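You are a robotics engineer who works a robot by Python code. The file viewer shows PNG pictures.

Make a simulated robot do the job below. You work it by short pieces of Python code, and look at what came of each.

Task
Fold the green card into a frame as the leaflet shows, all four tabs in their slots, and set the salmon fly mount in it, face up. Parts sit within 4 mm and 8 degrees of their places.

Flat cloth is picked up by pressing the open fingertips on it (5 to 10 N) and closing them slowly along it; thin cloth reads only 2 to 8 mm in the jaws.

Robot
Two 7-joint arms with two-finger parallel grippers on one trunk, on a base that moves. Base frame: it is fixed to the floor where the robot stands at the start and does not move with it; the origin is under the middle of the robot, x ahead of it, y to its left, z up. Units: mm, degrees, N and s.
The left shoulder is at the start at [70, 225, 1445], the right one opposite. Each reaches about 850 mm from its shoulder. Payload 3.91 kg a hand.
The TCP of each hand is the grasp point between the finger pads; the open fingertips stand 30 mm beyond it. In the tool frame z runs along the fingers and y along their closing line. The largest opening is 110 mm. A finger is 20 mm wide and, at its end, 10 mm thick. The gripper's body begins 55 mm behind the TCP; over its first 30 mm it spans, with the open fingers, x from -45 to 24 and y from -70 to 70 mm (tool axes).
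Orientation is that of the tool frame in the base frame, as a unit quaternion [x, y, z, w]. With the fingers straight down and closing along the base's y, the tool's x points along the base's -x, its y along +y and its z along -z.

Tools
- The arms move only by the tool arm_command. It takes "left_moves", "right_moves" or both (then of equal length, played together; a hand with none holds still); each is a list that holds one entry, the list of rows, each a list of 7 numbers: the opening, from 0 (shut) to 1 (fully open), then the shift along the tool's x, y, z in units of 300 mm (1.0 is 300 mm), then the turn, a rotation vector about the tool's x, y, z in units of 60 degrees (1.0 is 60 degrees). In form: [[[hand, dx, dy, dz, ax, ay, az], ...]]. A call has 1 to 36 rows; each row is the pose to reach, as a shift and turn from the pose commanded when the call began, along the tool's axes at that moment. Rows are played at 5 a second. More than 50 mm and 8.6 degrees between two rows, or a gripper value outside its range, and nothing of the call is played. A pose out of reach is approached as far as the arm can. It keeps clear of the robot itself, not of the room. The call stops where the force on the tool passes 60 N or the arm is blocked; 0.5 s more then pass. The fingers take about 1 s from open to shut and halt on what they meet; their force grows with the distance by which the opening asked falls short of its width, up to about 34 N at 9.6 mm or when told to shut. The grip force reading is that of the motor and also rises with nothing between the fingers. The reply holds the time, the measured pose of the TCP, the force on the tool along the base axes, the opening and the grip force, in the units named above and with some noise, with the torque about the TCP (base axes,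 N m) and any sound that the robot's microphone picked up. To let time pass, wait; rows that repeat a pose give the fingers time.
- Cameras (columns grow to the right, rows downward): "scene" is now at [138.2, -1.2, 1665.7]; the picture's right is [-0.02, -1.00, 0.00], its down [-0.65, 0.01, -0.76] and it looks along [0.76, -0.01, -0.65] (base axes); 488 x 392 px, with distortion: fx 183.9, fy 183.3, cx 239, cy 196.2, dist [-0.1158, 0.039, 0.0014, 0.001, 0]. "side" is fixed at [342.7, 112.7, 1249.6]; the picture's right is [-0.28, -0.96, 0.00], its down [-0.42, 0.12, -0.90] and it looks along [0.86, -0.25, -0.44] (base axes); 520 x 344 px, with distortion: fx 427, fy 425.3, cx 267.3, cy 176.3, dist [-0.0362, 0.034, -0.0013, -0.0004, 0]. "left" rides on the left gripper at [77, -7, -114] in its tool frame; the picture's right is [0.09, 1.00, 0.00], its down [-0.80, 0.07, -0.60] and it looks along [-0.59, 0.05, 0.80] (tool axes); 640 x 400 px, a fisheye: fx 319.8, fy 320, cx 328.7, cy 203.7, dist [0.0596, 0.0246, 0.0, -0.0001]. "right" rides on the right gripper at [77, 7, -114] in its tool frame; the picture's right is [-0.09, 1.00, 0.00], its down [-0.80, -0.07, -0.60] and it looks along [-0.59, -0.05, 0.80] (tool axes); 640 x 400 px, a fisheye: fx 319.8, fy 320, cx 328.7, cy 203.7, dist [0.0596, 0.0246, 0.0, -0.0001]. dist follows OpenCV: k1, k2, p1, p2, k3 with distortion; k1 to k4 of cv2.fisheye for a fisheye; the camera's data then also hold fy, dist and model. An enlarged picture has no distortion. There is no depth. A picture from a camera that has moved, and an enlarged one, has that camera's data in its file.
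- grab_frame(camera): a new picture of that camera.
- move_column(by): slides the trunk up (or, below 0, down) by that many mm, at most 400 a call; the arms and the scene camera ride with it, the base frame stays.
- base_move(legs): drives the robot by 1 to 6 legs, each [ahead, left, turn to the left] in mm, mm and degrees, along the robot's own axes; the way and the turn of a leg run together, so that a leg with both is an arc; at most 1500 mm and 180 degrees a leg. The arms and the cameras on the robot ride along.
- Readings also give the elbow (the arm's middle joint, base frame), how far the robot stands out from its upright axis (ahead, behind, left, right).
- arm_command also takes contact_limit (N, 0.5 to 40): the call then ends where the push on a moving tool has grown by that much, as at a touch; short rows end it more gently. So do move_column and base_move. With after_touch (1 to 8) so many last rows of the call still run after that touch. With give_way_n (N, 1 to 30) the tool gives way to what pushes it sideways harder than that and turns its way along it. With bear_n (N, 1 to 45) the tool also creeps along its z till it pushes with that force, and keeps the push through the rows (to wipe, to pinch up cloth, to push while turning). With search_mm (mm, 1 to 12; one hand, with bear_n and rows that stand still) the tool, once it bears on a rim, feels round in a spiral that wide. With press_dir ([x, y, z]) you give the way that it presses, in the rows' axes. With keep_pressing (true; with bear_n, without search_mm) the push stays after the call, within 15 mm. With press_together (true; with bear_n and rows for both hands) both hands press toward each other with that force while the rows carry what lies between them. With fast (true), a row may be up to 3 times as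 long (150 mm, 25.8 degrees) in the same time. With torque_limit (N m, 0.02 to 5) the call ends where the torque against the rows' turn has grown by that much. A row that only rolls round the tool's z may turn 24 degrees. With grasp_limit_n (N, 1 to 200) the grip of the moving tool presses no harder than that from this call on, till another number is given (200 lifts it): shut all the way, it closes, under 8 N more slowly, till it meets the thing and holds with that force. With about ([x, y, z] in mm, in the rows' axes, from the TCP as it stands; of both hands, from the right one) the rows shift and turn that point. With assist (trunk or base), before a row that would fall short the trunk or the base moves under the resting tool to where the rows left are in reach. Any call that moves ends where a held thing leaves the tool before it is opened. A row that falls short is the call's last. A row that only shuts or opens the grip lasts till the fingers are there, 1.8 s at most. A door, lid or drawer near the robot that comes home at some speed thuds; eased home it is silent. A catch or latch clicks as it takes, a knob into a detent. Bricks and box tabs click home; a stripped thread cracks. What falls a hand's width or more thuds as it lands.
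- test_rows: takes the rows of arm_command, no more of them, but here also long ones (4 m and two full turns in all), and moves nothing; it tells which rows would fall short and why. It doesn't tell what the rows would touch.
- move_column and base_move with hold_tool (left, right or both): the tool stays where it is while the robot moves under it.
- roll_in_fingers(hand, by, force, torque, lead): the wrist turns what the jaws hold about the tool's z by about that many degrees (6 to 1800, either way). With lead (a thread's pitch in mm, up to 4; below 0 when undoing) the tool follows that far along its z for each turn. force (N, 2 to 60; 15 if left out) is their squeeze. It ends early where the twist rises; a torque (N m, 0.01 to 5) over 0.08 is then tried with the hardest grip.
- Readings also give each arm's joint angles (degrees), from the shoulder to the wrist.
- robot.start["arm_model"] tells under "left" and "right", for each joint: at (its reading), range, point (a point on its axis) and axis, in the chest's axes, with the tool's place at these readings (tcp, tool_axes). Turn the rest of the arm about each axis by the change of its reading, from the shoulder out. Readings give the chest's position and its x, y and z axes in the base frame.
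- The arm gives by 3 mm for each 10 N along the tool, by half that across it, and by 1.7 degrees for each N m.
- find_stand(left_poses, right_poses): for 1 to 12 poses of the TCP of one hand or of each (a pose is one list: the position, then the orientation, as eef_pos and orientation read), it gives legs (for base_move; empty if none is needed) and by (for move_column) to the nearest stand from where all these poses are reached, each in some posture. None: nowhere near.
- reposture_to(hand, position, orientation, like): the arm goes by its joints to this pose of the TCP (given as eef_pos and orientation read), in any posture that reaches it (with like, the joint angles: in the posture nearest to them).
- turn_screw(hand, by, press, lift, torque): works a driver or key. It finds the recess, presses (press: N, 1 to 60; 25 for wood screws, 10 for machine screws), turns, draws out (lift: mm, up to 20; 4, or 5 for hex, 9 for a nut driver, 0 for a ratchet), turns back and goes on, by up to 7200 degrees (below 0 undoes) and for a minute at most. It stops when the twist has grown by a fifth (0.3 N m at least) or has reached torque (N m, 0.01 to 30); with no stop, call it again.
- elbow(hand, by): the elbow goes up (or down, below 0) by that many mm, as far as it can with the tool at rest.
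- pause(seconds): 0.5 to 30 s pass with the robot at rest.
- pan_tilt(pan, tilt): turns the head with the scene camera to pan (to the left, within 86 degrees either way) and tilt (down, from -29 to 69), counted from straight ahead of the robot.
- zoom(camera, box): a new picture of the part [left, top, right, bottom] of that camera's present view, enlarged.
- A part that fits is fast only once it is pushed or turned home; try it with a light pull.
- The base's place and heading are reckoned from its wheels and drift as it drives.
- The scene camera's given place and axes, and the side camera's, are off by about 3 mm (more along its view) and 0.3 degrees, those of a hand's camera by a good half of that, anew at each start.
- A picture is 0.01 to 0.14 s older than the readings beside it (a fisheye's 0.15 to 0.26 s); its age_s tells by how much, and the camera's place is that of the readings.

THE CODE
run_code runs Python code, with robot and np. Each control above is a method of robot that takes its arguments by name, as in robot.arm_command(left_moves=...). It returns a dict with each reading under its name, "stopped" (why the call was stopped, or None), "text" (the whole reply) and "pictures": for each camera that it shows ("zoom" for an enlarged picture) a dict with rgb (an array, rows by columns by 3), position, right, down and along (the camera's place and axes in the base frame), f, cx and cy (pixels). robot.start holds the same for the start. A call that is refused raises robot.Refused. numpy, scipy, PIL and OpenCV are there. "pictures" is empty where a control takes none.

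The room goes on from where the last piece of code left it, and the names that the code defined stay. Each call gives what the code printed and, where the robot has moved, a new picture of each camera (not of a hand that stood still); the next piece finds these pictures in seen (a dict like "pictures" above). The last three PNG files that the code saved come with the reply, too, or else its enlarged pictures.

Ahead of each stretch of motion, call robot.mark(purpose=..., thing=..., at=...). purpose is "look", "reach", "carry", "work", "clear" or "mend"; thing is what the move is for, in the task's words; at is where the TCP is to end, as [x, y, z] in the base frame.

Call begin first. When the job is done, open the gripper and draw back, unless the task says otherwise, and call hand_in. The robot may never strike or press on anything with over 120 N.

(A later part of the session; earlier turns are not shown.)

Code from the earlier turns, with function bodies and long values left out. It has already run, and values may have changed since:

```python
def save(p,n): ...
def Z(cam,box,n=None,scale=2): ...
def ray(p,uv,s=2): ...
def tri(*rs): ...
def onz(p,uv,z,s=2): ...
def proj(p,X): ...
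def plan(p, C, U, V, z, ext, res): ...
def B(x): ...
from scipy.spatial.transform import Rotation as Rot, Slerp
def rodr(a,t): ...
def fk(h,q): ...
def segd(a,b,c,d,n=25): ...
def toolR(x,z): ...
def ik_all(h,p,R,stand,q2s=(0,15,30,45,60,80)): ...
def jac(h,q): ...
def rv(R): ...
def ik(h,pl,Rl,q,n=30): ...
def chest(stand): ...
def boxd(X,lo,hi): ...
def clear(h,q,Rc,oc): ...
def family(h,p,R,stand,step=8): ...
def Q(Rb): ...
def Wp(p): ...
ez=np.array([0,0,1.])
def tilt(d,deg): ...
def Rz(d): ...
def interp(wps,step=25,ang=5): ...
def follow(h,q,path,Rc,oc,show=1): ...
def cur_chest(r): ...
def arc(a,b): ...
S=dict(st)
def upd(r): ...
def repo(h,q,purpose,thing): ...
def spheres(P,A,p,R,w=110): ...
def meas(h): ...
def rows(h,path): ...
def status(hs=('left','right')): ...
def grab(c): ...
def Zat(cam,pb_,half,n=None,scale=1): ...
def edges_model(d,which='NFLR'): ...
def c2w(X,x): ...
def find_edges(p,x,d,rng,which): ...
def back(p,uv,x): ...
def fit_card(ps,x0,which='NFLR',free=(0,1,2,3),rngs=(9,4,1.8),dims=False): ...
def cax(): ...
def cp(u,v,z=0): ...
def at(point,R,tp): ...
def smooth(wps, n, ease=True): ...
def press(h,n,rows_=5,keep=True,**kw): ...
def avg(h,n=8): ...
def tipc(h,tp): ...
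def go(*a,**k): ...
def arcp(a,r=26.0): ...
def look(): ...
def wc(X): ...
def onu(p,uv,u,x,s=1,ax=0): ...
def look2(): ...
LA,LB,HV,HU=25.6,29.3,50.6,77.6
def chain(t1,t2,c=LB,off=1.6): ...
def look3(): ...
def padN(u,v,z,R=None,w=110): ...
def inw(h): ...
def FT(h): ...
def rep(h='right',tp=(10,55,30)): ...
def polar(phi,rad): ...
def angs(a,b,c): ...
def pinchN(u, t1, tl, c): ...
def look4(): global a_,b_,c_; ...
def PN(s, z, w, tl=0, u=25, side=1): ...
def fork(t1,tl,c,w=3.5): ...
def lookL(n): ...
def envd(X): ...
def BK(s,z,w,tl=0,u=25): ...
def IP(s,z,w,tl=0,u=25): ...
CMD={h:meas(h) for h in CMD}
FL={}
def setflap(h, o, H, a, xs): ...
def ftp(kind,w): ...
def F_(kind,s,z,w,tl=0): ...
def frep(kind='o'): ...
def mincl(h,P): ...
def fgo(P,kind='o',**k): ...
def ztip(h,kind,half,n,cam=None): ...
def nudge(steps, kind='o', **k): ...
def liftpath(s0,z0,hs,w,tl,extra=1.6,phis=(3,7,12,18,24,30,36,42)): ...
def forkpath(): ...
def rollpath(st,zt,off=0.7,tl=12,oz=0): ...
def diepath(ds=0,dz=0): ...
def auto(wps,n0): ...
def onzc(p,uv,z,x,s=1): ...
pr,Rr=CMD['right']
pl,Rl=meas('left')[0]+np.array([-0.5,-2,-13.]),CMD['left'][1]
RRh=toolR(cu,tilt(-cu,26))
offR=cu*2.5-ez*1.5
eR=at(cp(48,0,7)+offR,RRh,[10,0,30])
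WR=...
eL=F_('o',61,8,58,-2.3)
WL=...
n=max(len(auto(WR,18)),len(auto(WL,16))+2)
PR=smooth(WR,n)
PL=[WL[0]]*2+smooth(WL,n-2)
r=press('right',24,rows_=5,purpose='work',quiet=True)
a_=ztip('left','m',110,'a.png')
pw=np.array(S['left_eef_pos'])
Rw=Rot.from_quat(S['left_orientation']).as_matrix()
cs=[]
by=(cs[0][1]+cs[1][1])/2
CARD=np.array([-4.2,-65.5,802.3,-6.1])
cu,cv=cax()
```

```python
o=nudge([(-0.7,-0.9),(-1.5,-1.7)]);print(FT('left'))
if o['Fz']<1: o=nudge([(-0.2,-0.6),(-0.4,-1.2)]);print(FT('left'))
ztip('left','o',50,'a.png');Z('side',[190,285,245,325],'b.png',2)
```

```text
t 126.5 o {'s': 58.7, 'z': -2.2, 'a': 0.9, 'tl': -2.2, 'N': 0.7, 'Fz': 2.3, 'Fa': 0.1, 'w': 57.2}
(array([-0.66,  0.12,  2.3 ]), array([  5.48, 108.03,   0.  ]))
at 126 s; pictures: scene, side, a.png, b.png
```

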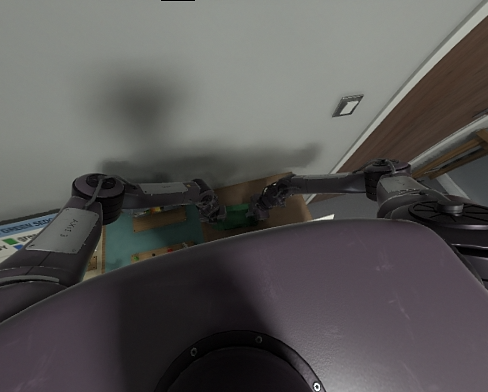

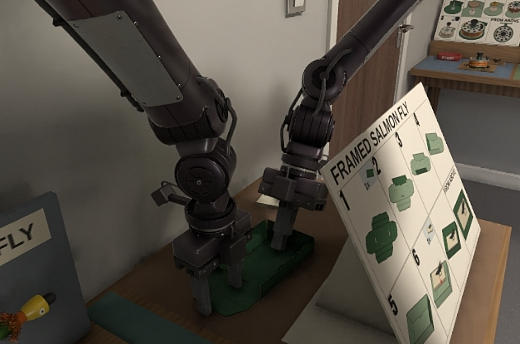

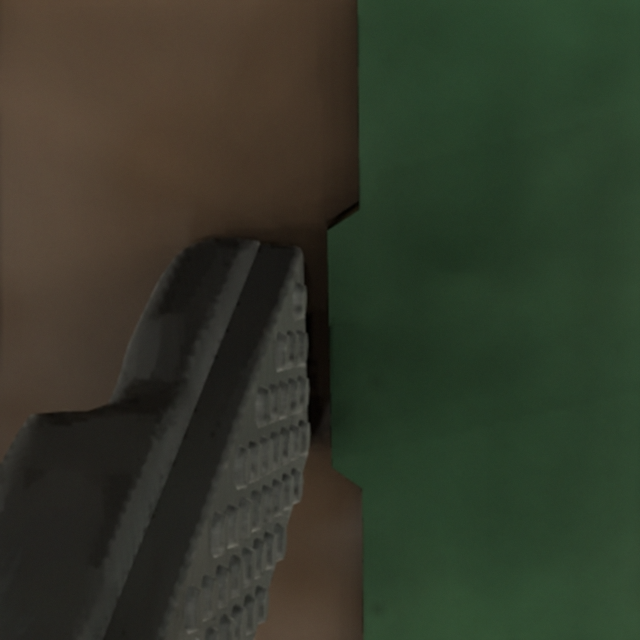

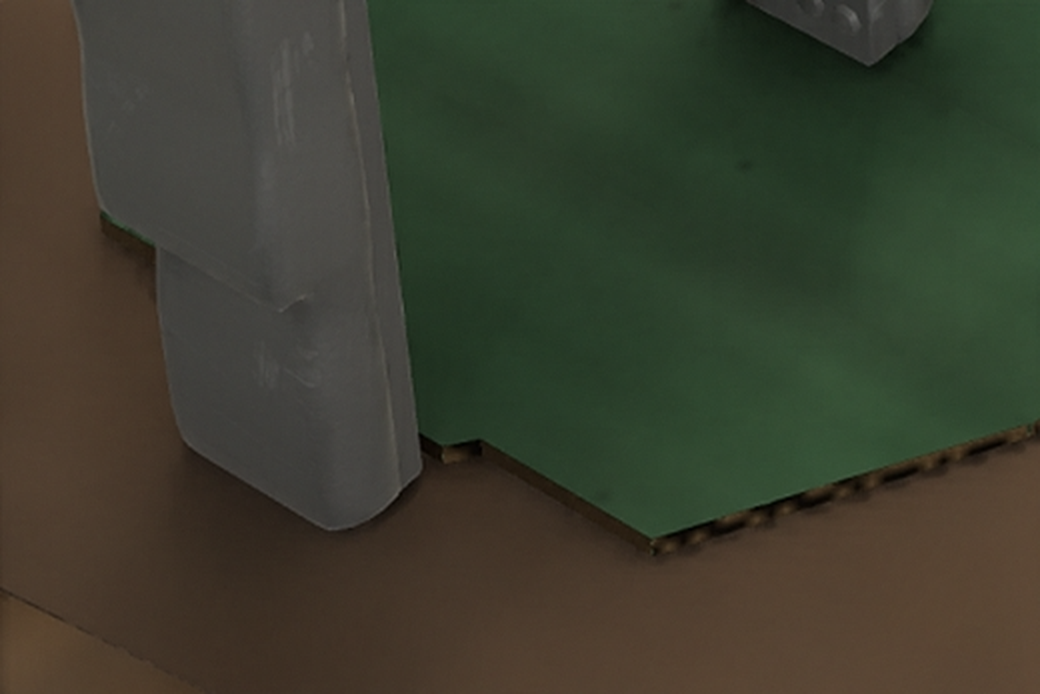

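```python
o=fgo([F_('o',s,z,58,-2.2) for s,z in((55.7,-4.2),(54,-4.1),(53.6,-4),(53.5,-3),(53.5,-1),(53.4,1.8))],purpose='work',thing='second short flap');print(FT('left'))
ztip('left','o',50,'a.png');Z('side',[190,285,245,325],'b.png',2)
```

```text
t 128.0 o {'s': 56.8, 'z': 2.7, 'a': 1.1, 'tl': -1.9, 'N': 4.4, 'Fz': -0.2, 'Fa': -0.4, 'w': 57.7}
(array([-4.38, -0.36, -0.2 ]), array([-6.44, 91.97,  0.  ]))
at 128 s; pictures: scene, left, side, a.png, b.png
```

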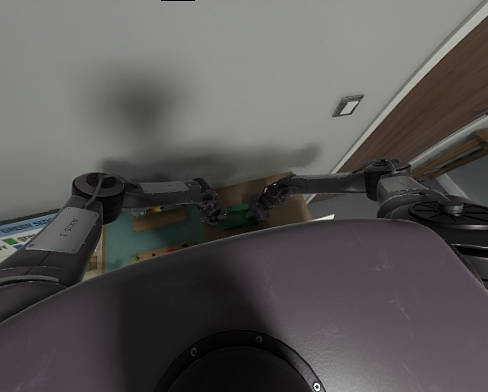

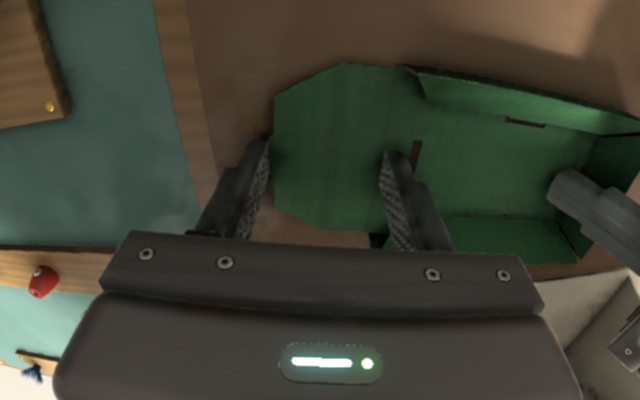

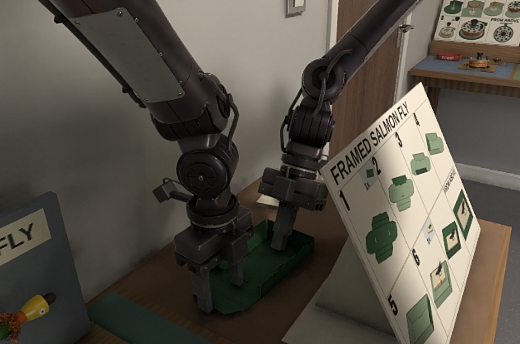

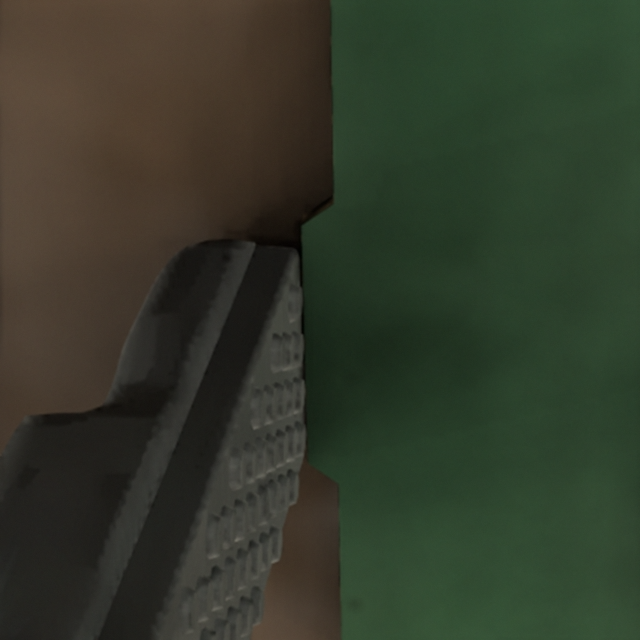

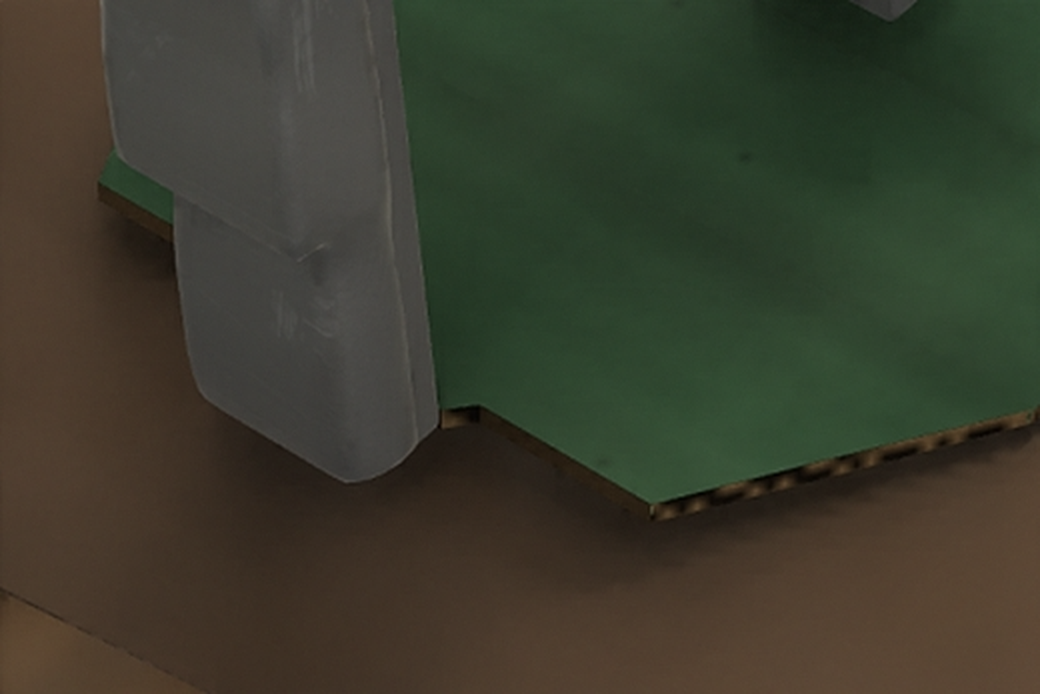

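```python
o=fgo([F_('o',s,z,58,-2.2) for s,z in((55.5,2),(58,1.3),(59,-1),(58.3,-3.6),(56.5,-4.3),(54.5,-4.3),(53.5,-4.1))]);print(FT('left'))
ztip('left','o',50,'a.png');Z('side',[190,285,245,325],'b.png',2)
```

```text
t 129.8 o {'s': 56.8, 'z': -1.5, 'a': 1.0, 'tl': -1.8, 'N': 3.0, 'Fz': 4.2, 'Fa': -0.9, 'w': 57.6}
(array([-3.02, -0.87,  4.2 ]), array([-49.37, 285.77,  30.  ]))
at 130 s; pictures: scene, left, side, a.png, b.png
```

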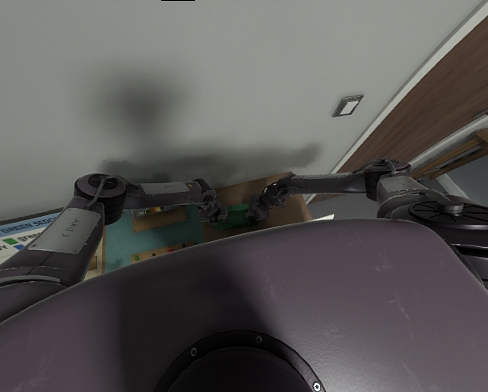

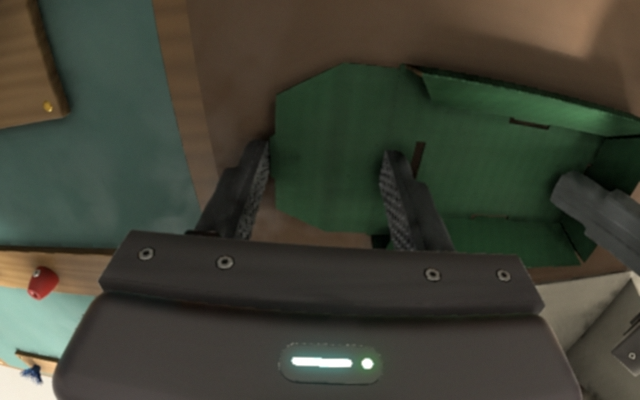

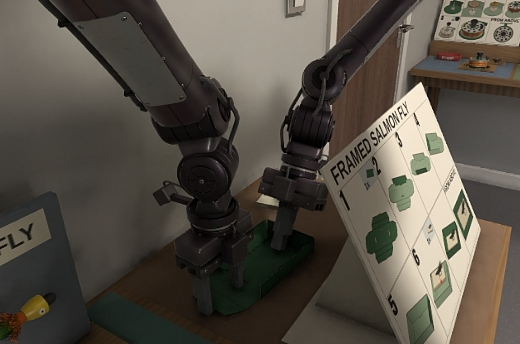

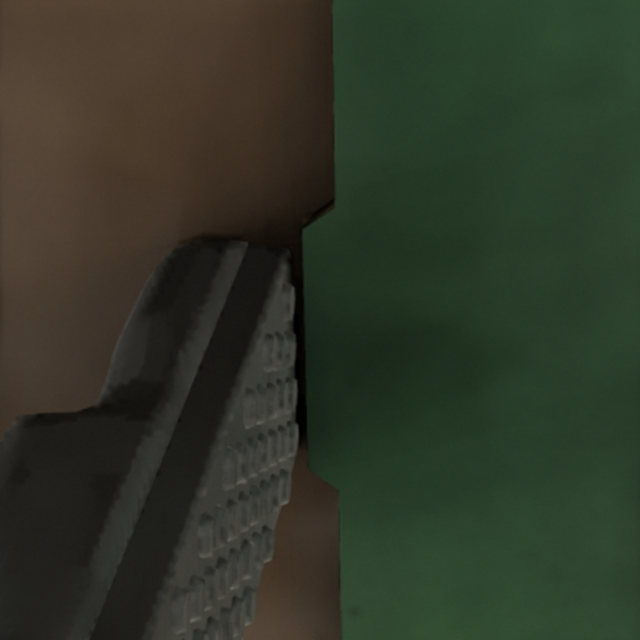

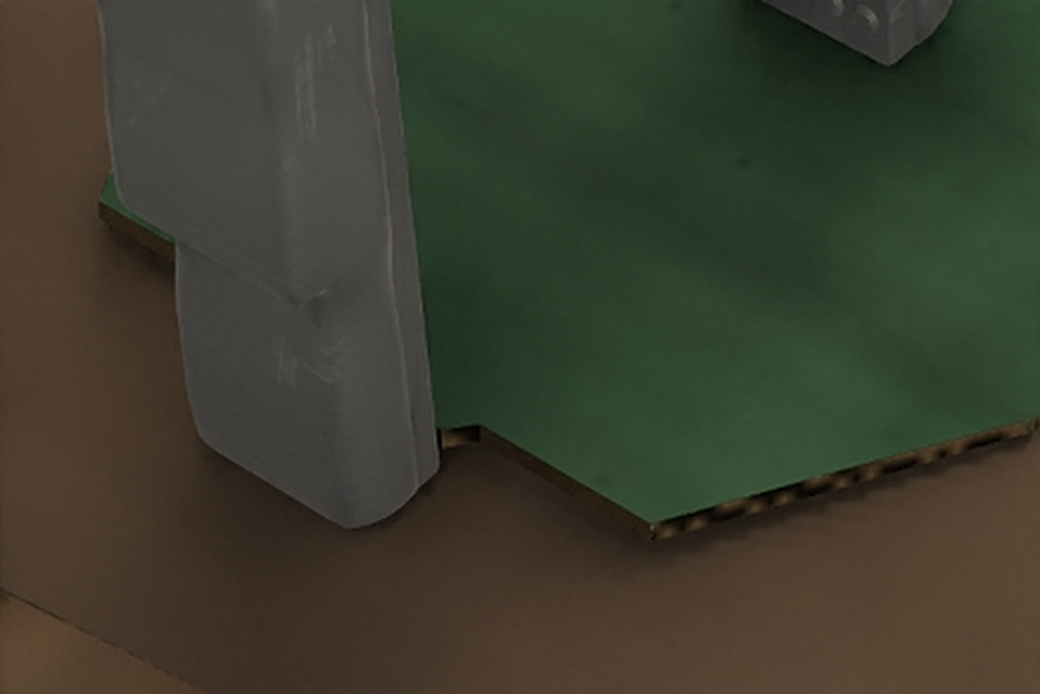

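```python
P=[F_('o',52.9,-3.5,58,-2.2)]+liftpath(53.5,-3.0,-1.7,58,-2.2,extra=0.6,phis=(2,6,12,18,24,30,36,42))
o=fgo(P);ztip('left','o',70,'a.png');c_=Z('side',[185,250,275,320],'b.png',2);status()
```

```text
t 132.3 o {'s': 38.1, 'z': 35.2, 'a': 1.4, 'tl': -2.1, 'N': 1.8, 'Fz': 1.6, 'Fa': 1.1, 'w': 57.4}
left p [-90.7  -54.88 868.5 ] err [-1.22  1.51  0.91] [-0.09  0.07 -0.13] F [-1.68  1.28  1.6 ] T [ 24.85  85.92 -20.  ] w 57.4 1.2 
     q [  66.    5. -122.   74.  -49.  -14.  -26.] clr [105.  71. 118. 267.]
right p [ 49.75 -70.03 831.7 ] err [-0.16  0.42  6.48] [-0.21  0.51  0.24] F [ 3.77 -3.88 23.  ] T [-114.18   23.71   30.  ] w 0.0 24.1 
     q [ 40.  43. -95.  81. -28.  -4.  28.] clr [ 70. 118. 294. 421.]
at 132 s; pictures: scene, left, side, a.png, b.png
```

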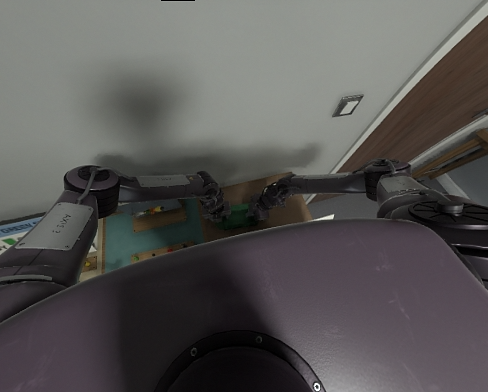

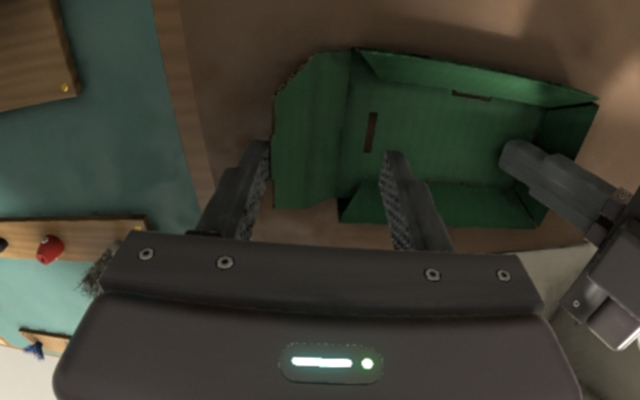

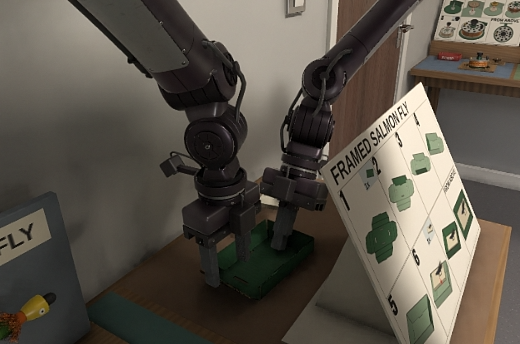

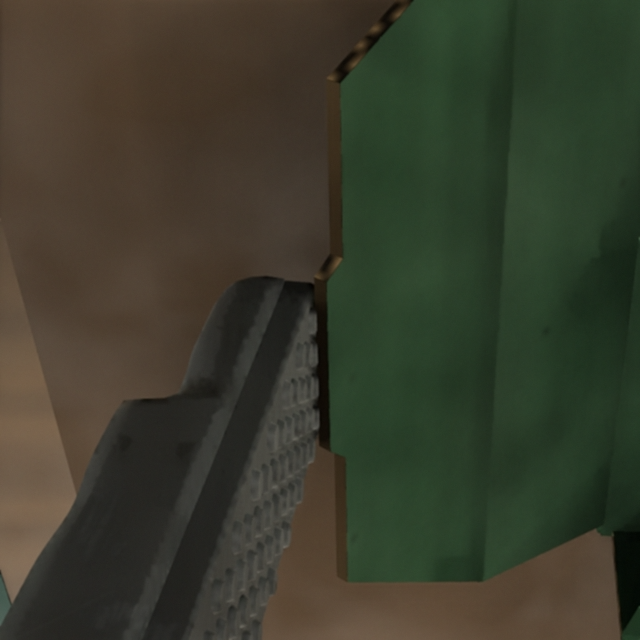

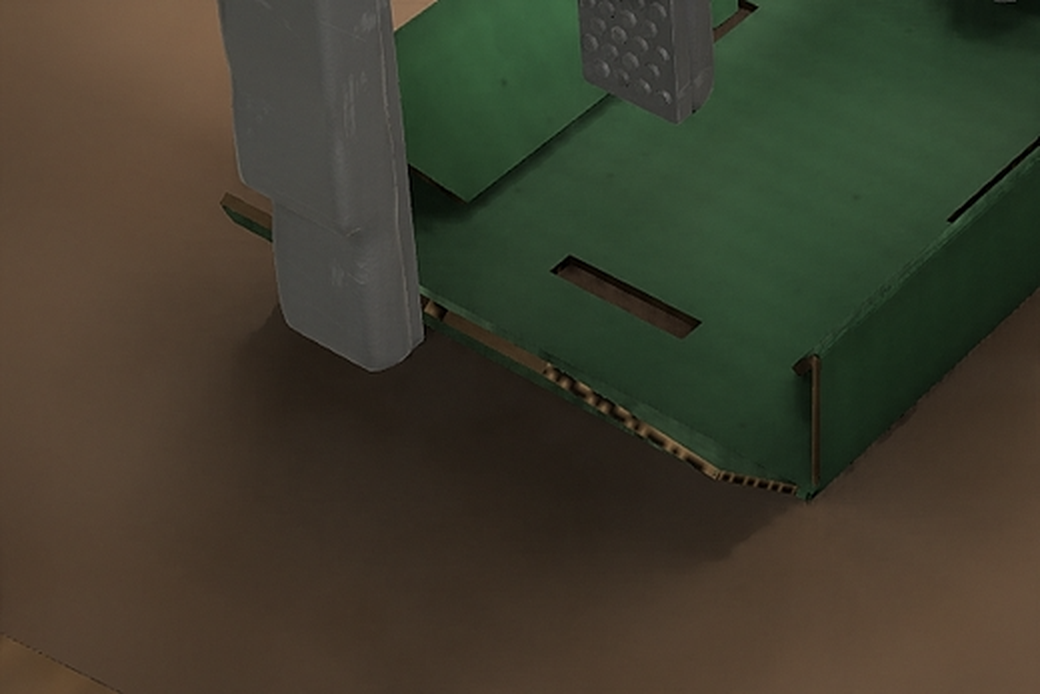

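```python
o_=Rz(CARD[3])@FL['o']
P=[(p+o_*ds+ez*dz,R,w) for (p,R,w),ds,dz in zip(forkpath(),np.linspace(-0.5,-1.8,12),np.linspace(1.3,-1.5,12))]
print(mincl('left',P));r=go(left=P,test=True)
if 'short' not in r['text']:
    o=fgo(P,'m');c1=Z('side',[185,250,275,320],'a.png',2)
    o=fgo([F_('o',24,18,14,13),F_('o',30,26,20,6),F_('o',34,35,20,0)]);c_=Z('side',[185,250,275,320],'b.png',2);a_=ztip('left','m',150,'c.png')
```

```text
(array([103.,  72., 120., 269.]), array([105.,   8.,  19.,  44.,  18., 101., 146.]), True)
every row is in reach

t 134.9 m {'s': 20.7, 'z': 13.3, 'a': 0.3, 'tl': 17.9, 'N': 0.8, 'Fz': 0.7, 'Fa': -0.5, 'w': 4.4}
t 136.0 o {'s': 33.9, 'z': 36.1, 'a': 0.9, 'tl': 0.2, 'N': 0.3, 'Fz': -0.3, 'Fa': -0.1, 'w': 20.3}
at 136 s; pictures: scene, left, side, a.png, b.png, c.png
```

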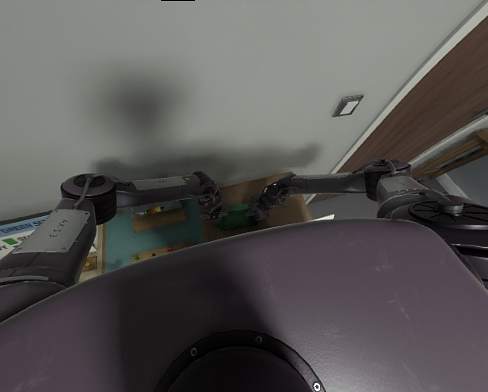

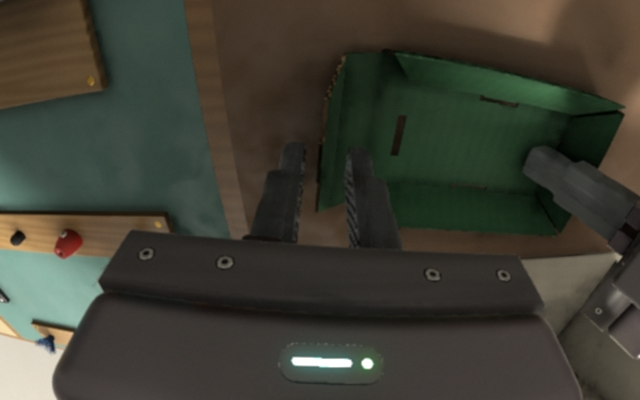

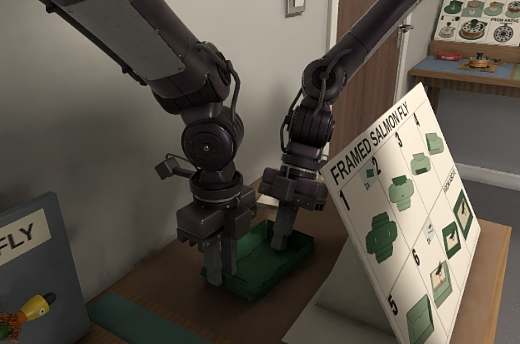

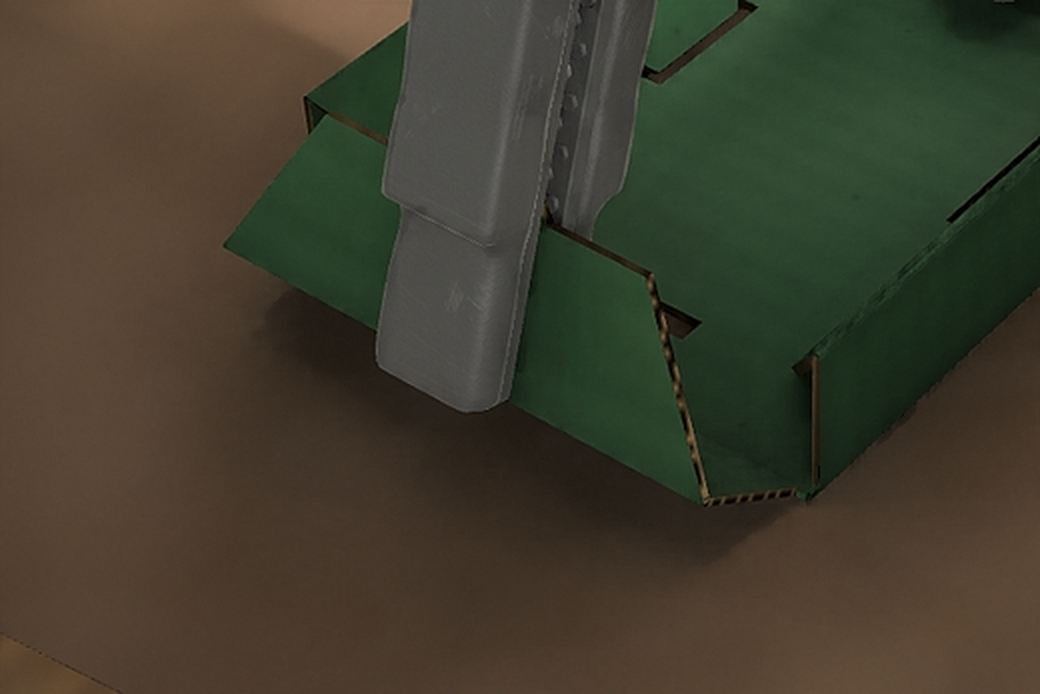

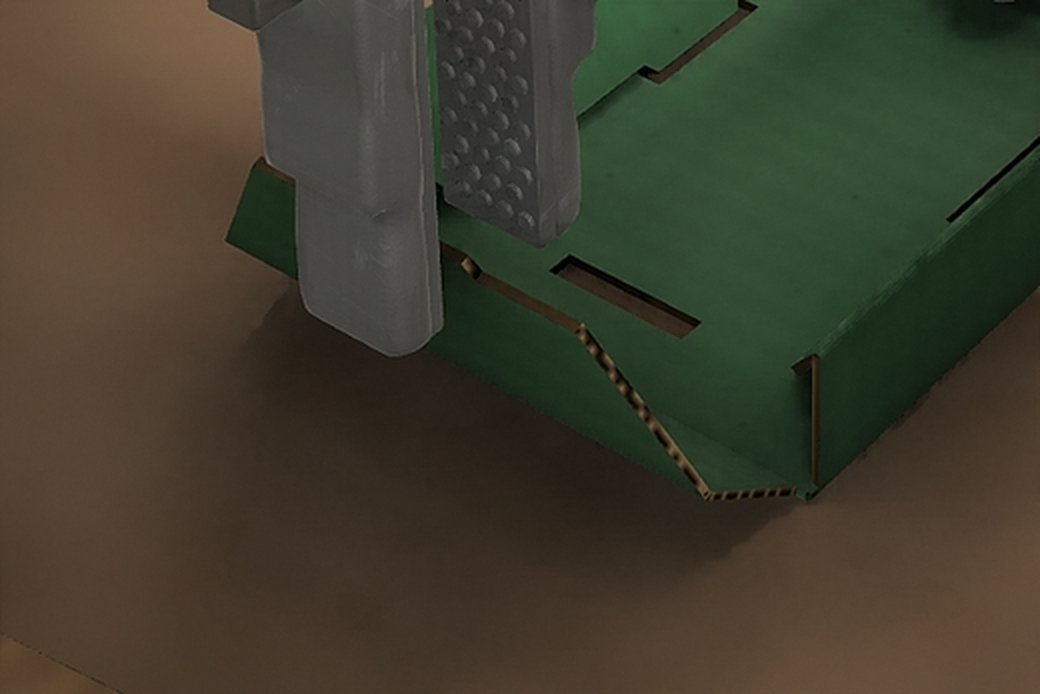

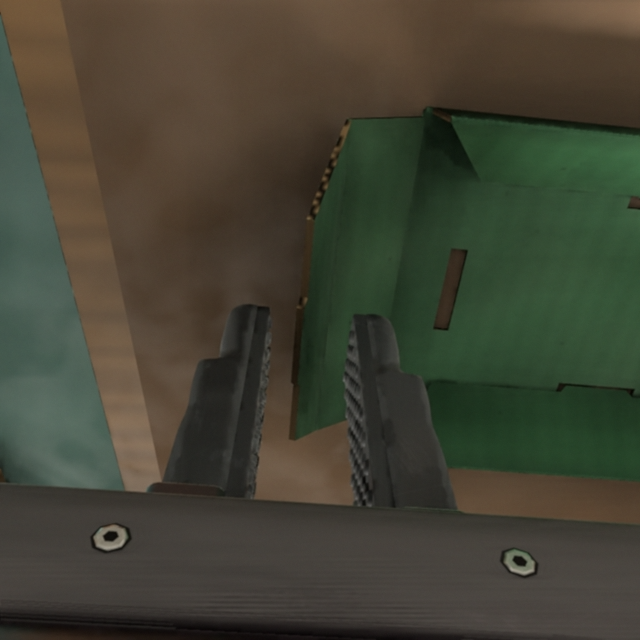

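```python
sc=np.mean([onzc(a_,uv,1.8,CARD) for uv in((452,249),(467,251),(448,329),(434,327))],0);print(sc)
du=np.clip(sc[0]+1.0+59.45,-2.5,2.5);print(du);CARD[:3]+=du*cu
P=rollpath(31,42.5,off=1.2,tl=6,oz=-1.0);print(mincl('left',P))
o=fgo(P,'i',purpose='work',thing='second short flap');a_=ztip('left','m',150,'a.png');c_=Z('side',[195,245,285,315],'b.png',2)
```

```text
[-59.55   1.72   1.8 ]
0.9013392227967714
(array([102.,  69.,  93., 246.]), array([106.,  25.,  29.,  65.,  24.,  95., 142.]), True)
t 139.5 i {'s': -13.1, 'z': 28.8, 'a': 0.1, 'tl': 0.1, 'N': -0.2, 'Fz': 1.6, 'Fa': 0.3, 'w': 20.3}
at 140 s; pictures: scene, left, side, a.png, b.png
```

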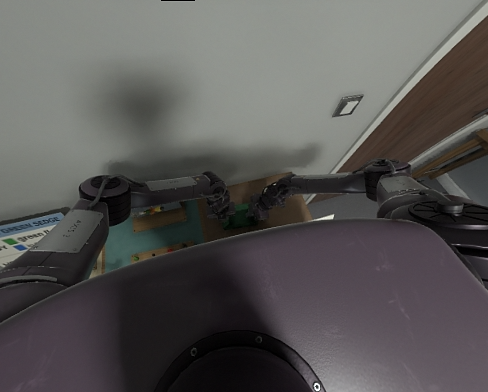

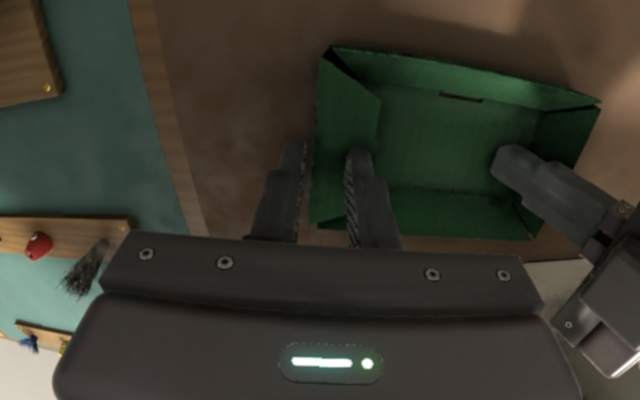

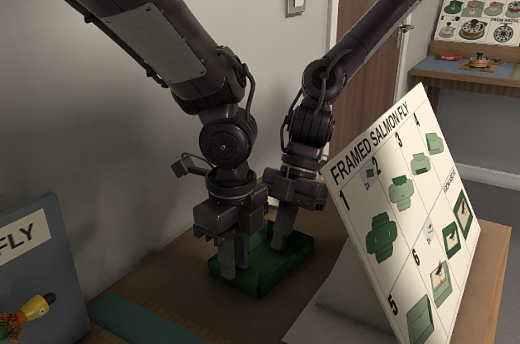

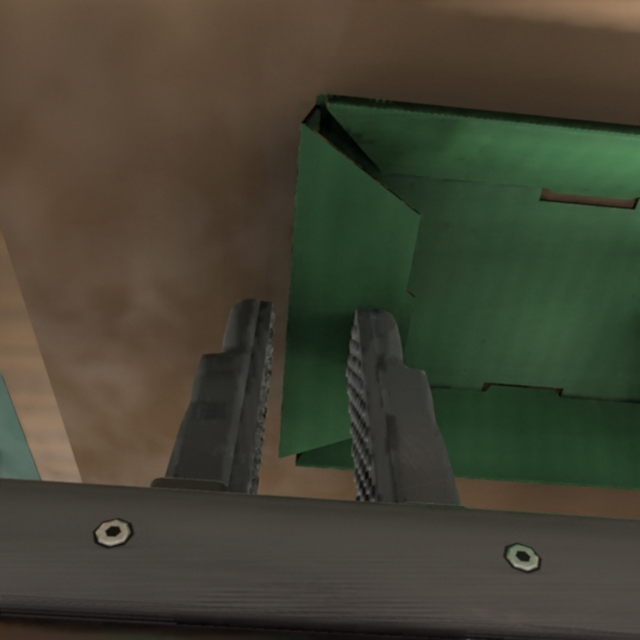

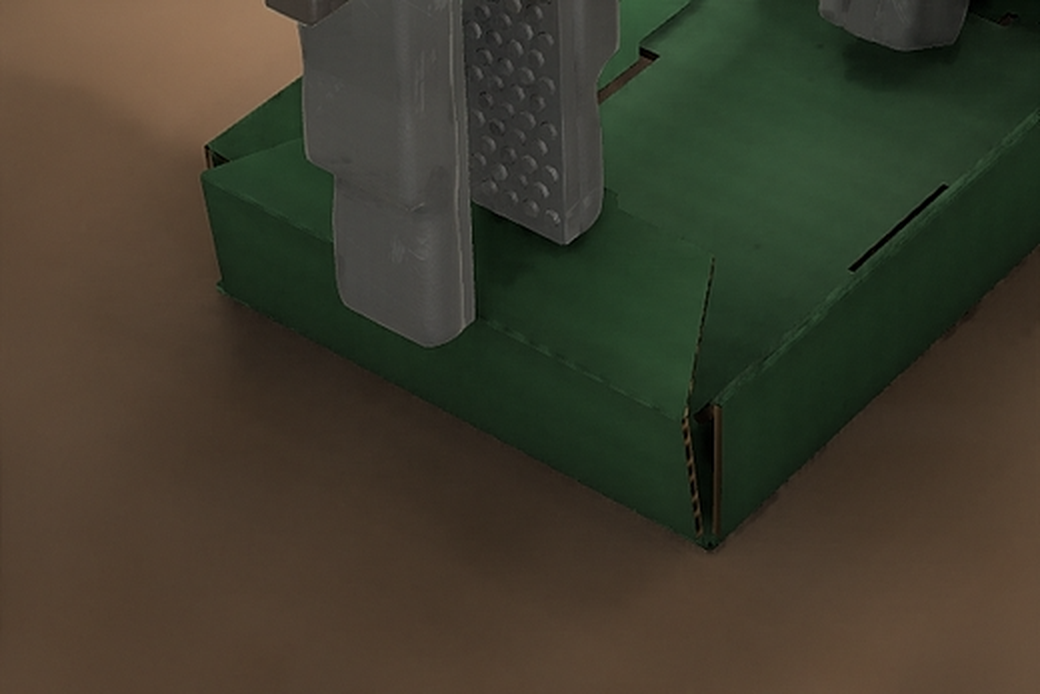

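```python
P=[(p+o_*ds+ez*dz,R,w) for (p,R,w),ds,dz in zip(diepath(),np.linspace(-1.5,-3.6,8),np.linspace(-1.5,-2.8,8))]
o=fgo(P,'i',purpose='work',thing='tab of the second short side');a_=ztip('left','m',150,'a.png');c_=Z('side',[195,245,285,315],'b.png',2)
pm=Zat('scene',[215,45,810],22,'c.png',2)
```

```text
TEXT ['heard: click']
t 141.6 i {'s': -11.7, 'z': 9.4, 'a': -0.2, 'tl': 0.0, 'N': 0.1, 'Fz': 8.4, 'Fa': -0.1, 'w': 12.4}
at 142 s; pictures: scene, left, side, a.png, b.png, c.png
```

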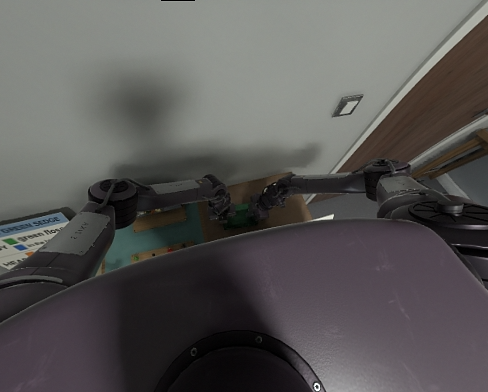

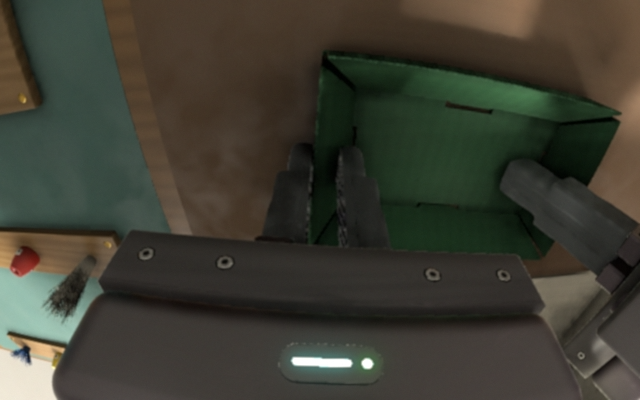

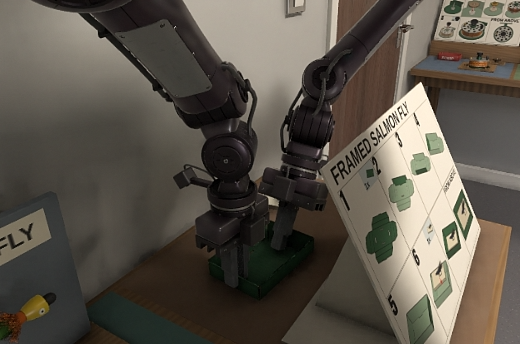

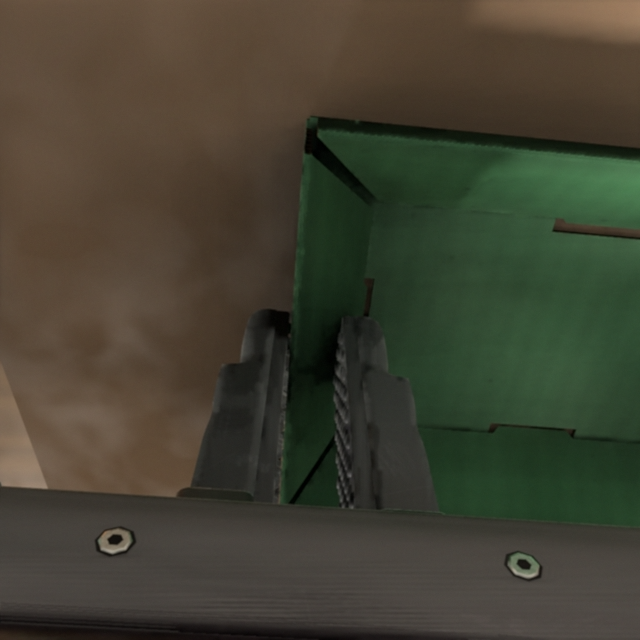

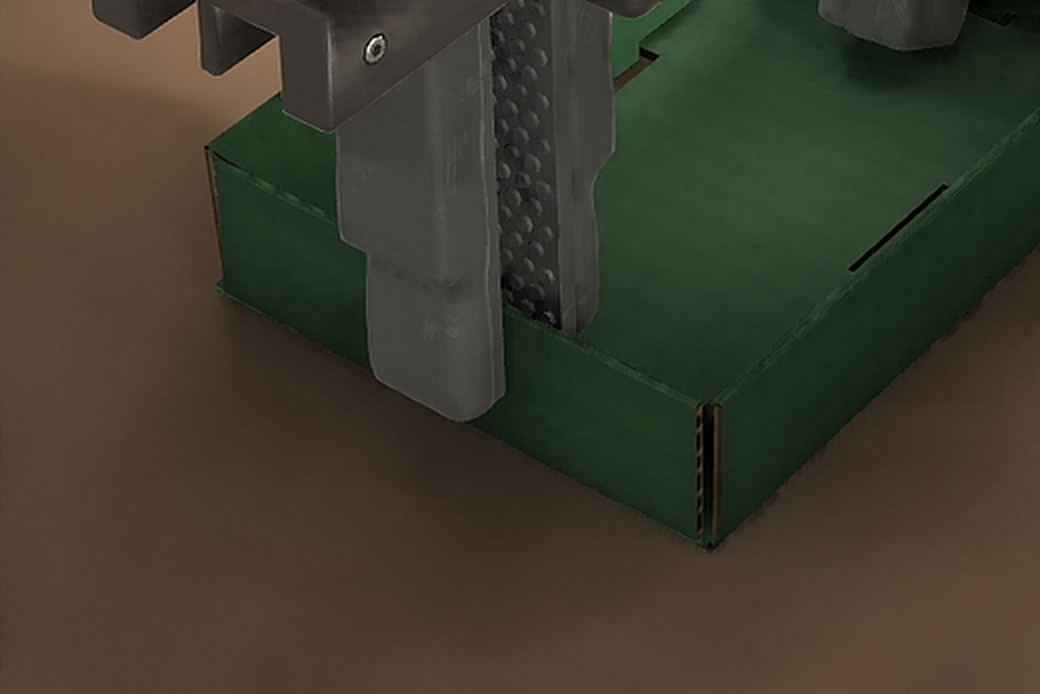

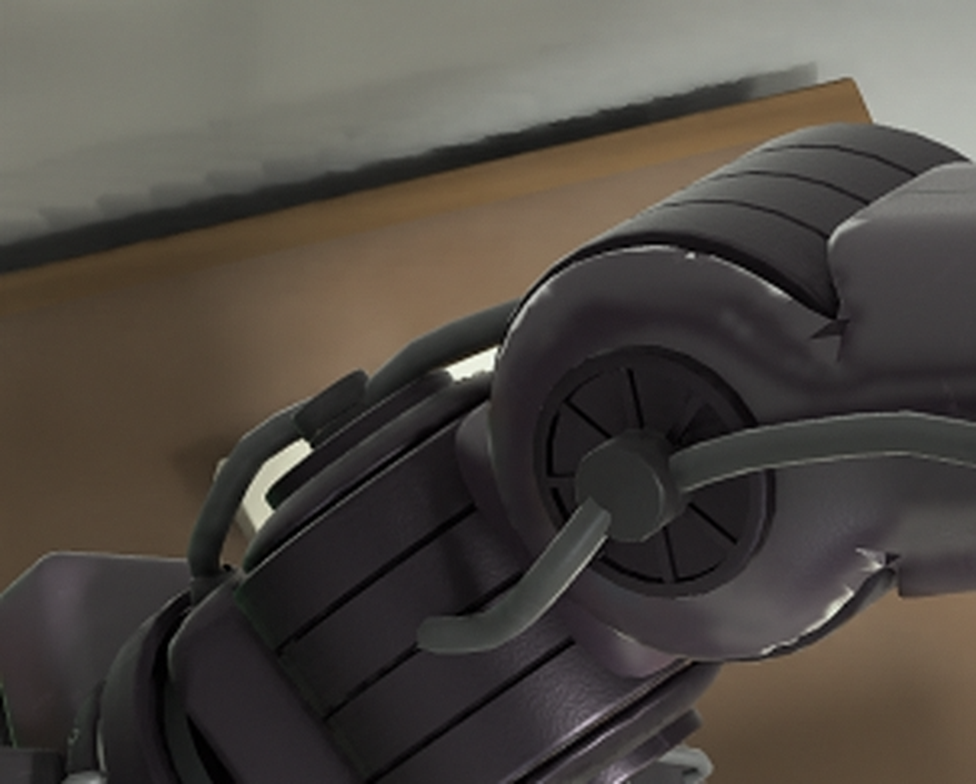

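```python
pl,Rl=CMD['left'];pr,Rr=meas('right')[0]+np.array([1,1,-9.]),CMD['right'][1];CMD['right']=(pr,Rr)
MNT=np.array([210.1,26.5,810.6,9.1]);mu=Rz(MNT[3])[:,0];RM=toolR(mu,-ez)
WL=[(pl,Rl,22),(pl+ez*14,Rl,22),(pl+ez*40-cu*3,Rl,22),(np.array([-150,-50,940.]),Rl,22)]
WR=[(pr,Rr,0),(pr+ez*20,Rr,0),(pr+ez*55+cu*8,Rr,10),(np.array([140,-20,895.]),toolR(mu,tilt(-cu,10)),76),(MNT[:3]+ez*62,RM,76)]
PL=smooth(WL,14);PR=[WR[0]]*3+auto(WR,15)
print(mincl('left',PL),mincl('right',PR));r=go(PL,PR,test=True)
if 'short' not in r['text'] and min(mincl('right',PR)[0].min(),mincl('left',PL)[0].min())>15:
    r=go(PL,PR,purpose='reach',thing='salmon fly mount')
    pm=Zat('right',MNT[:3],130,'a.png',2);pf=Zat('left',CARD[:3],130,'b.png',1);c_=Z('side',[200,215,320,305],'c.png',2)
```

```text
(array([101.,  65.,  74., 229.]), array([100.,  24.,  30.,  53.,  24.,  96., 139.]), True) (array([ 65.,  23., 293., 420.]), array([105.,  65.,  48.,  53.,  33., 103., 141.]), True)
every row is in reach

t 146.3 chest z 1446.2
left p [-149.57  -48.19  941.4 ] err [0.43 1.81 1.4 ] [-0.21  0.09  0.13] F [-0.36  0.06 -0.5 ] T [  6.78   7.35 -10.  ] w 22.5 0.1 
     q [  71.   20. -113.   92.  -60.  -19.  -26.] clr [112.  65.  73. 229.]
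right p [211.08  27.11 874.  ] err [0.98 0.61 1.4 ] [-0.1  -0.05  0.03] F [ 0.3  -0.41 -0.5 ] T [-36.18  19.77 -20.  ] w 76.1 0.0 
     q [ 56.  44. -98.  70. -52. -12.  15.] clr [147.  24. 408. 591.]
at 146 s; pictures: scene, right, left, side, a.png, b.png, c.png
```

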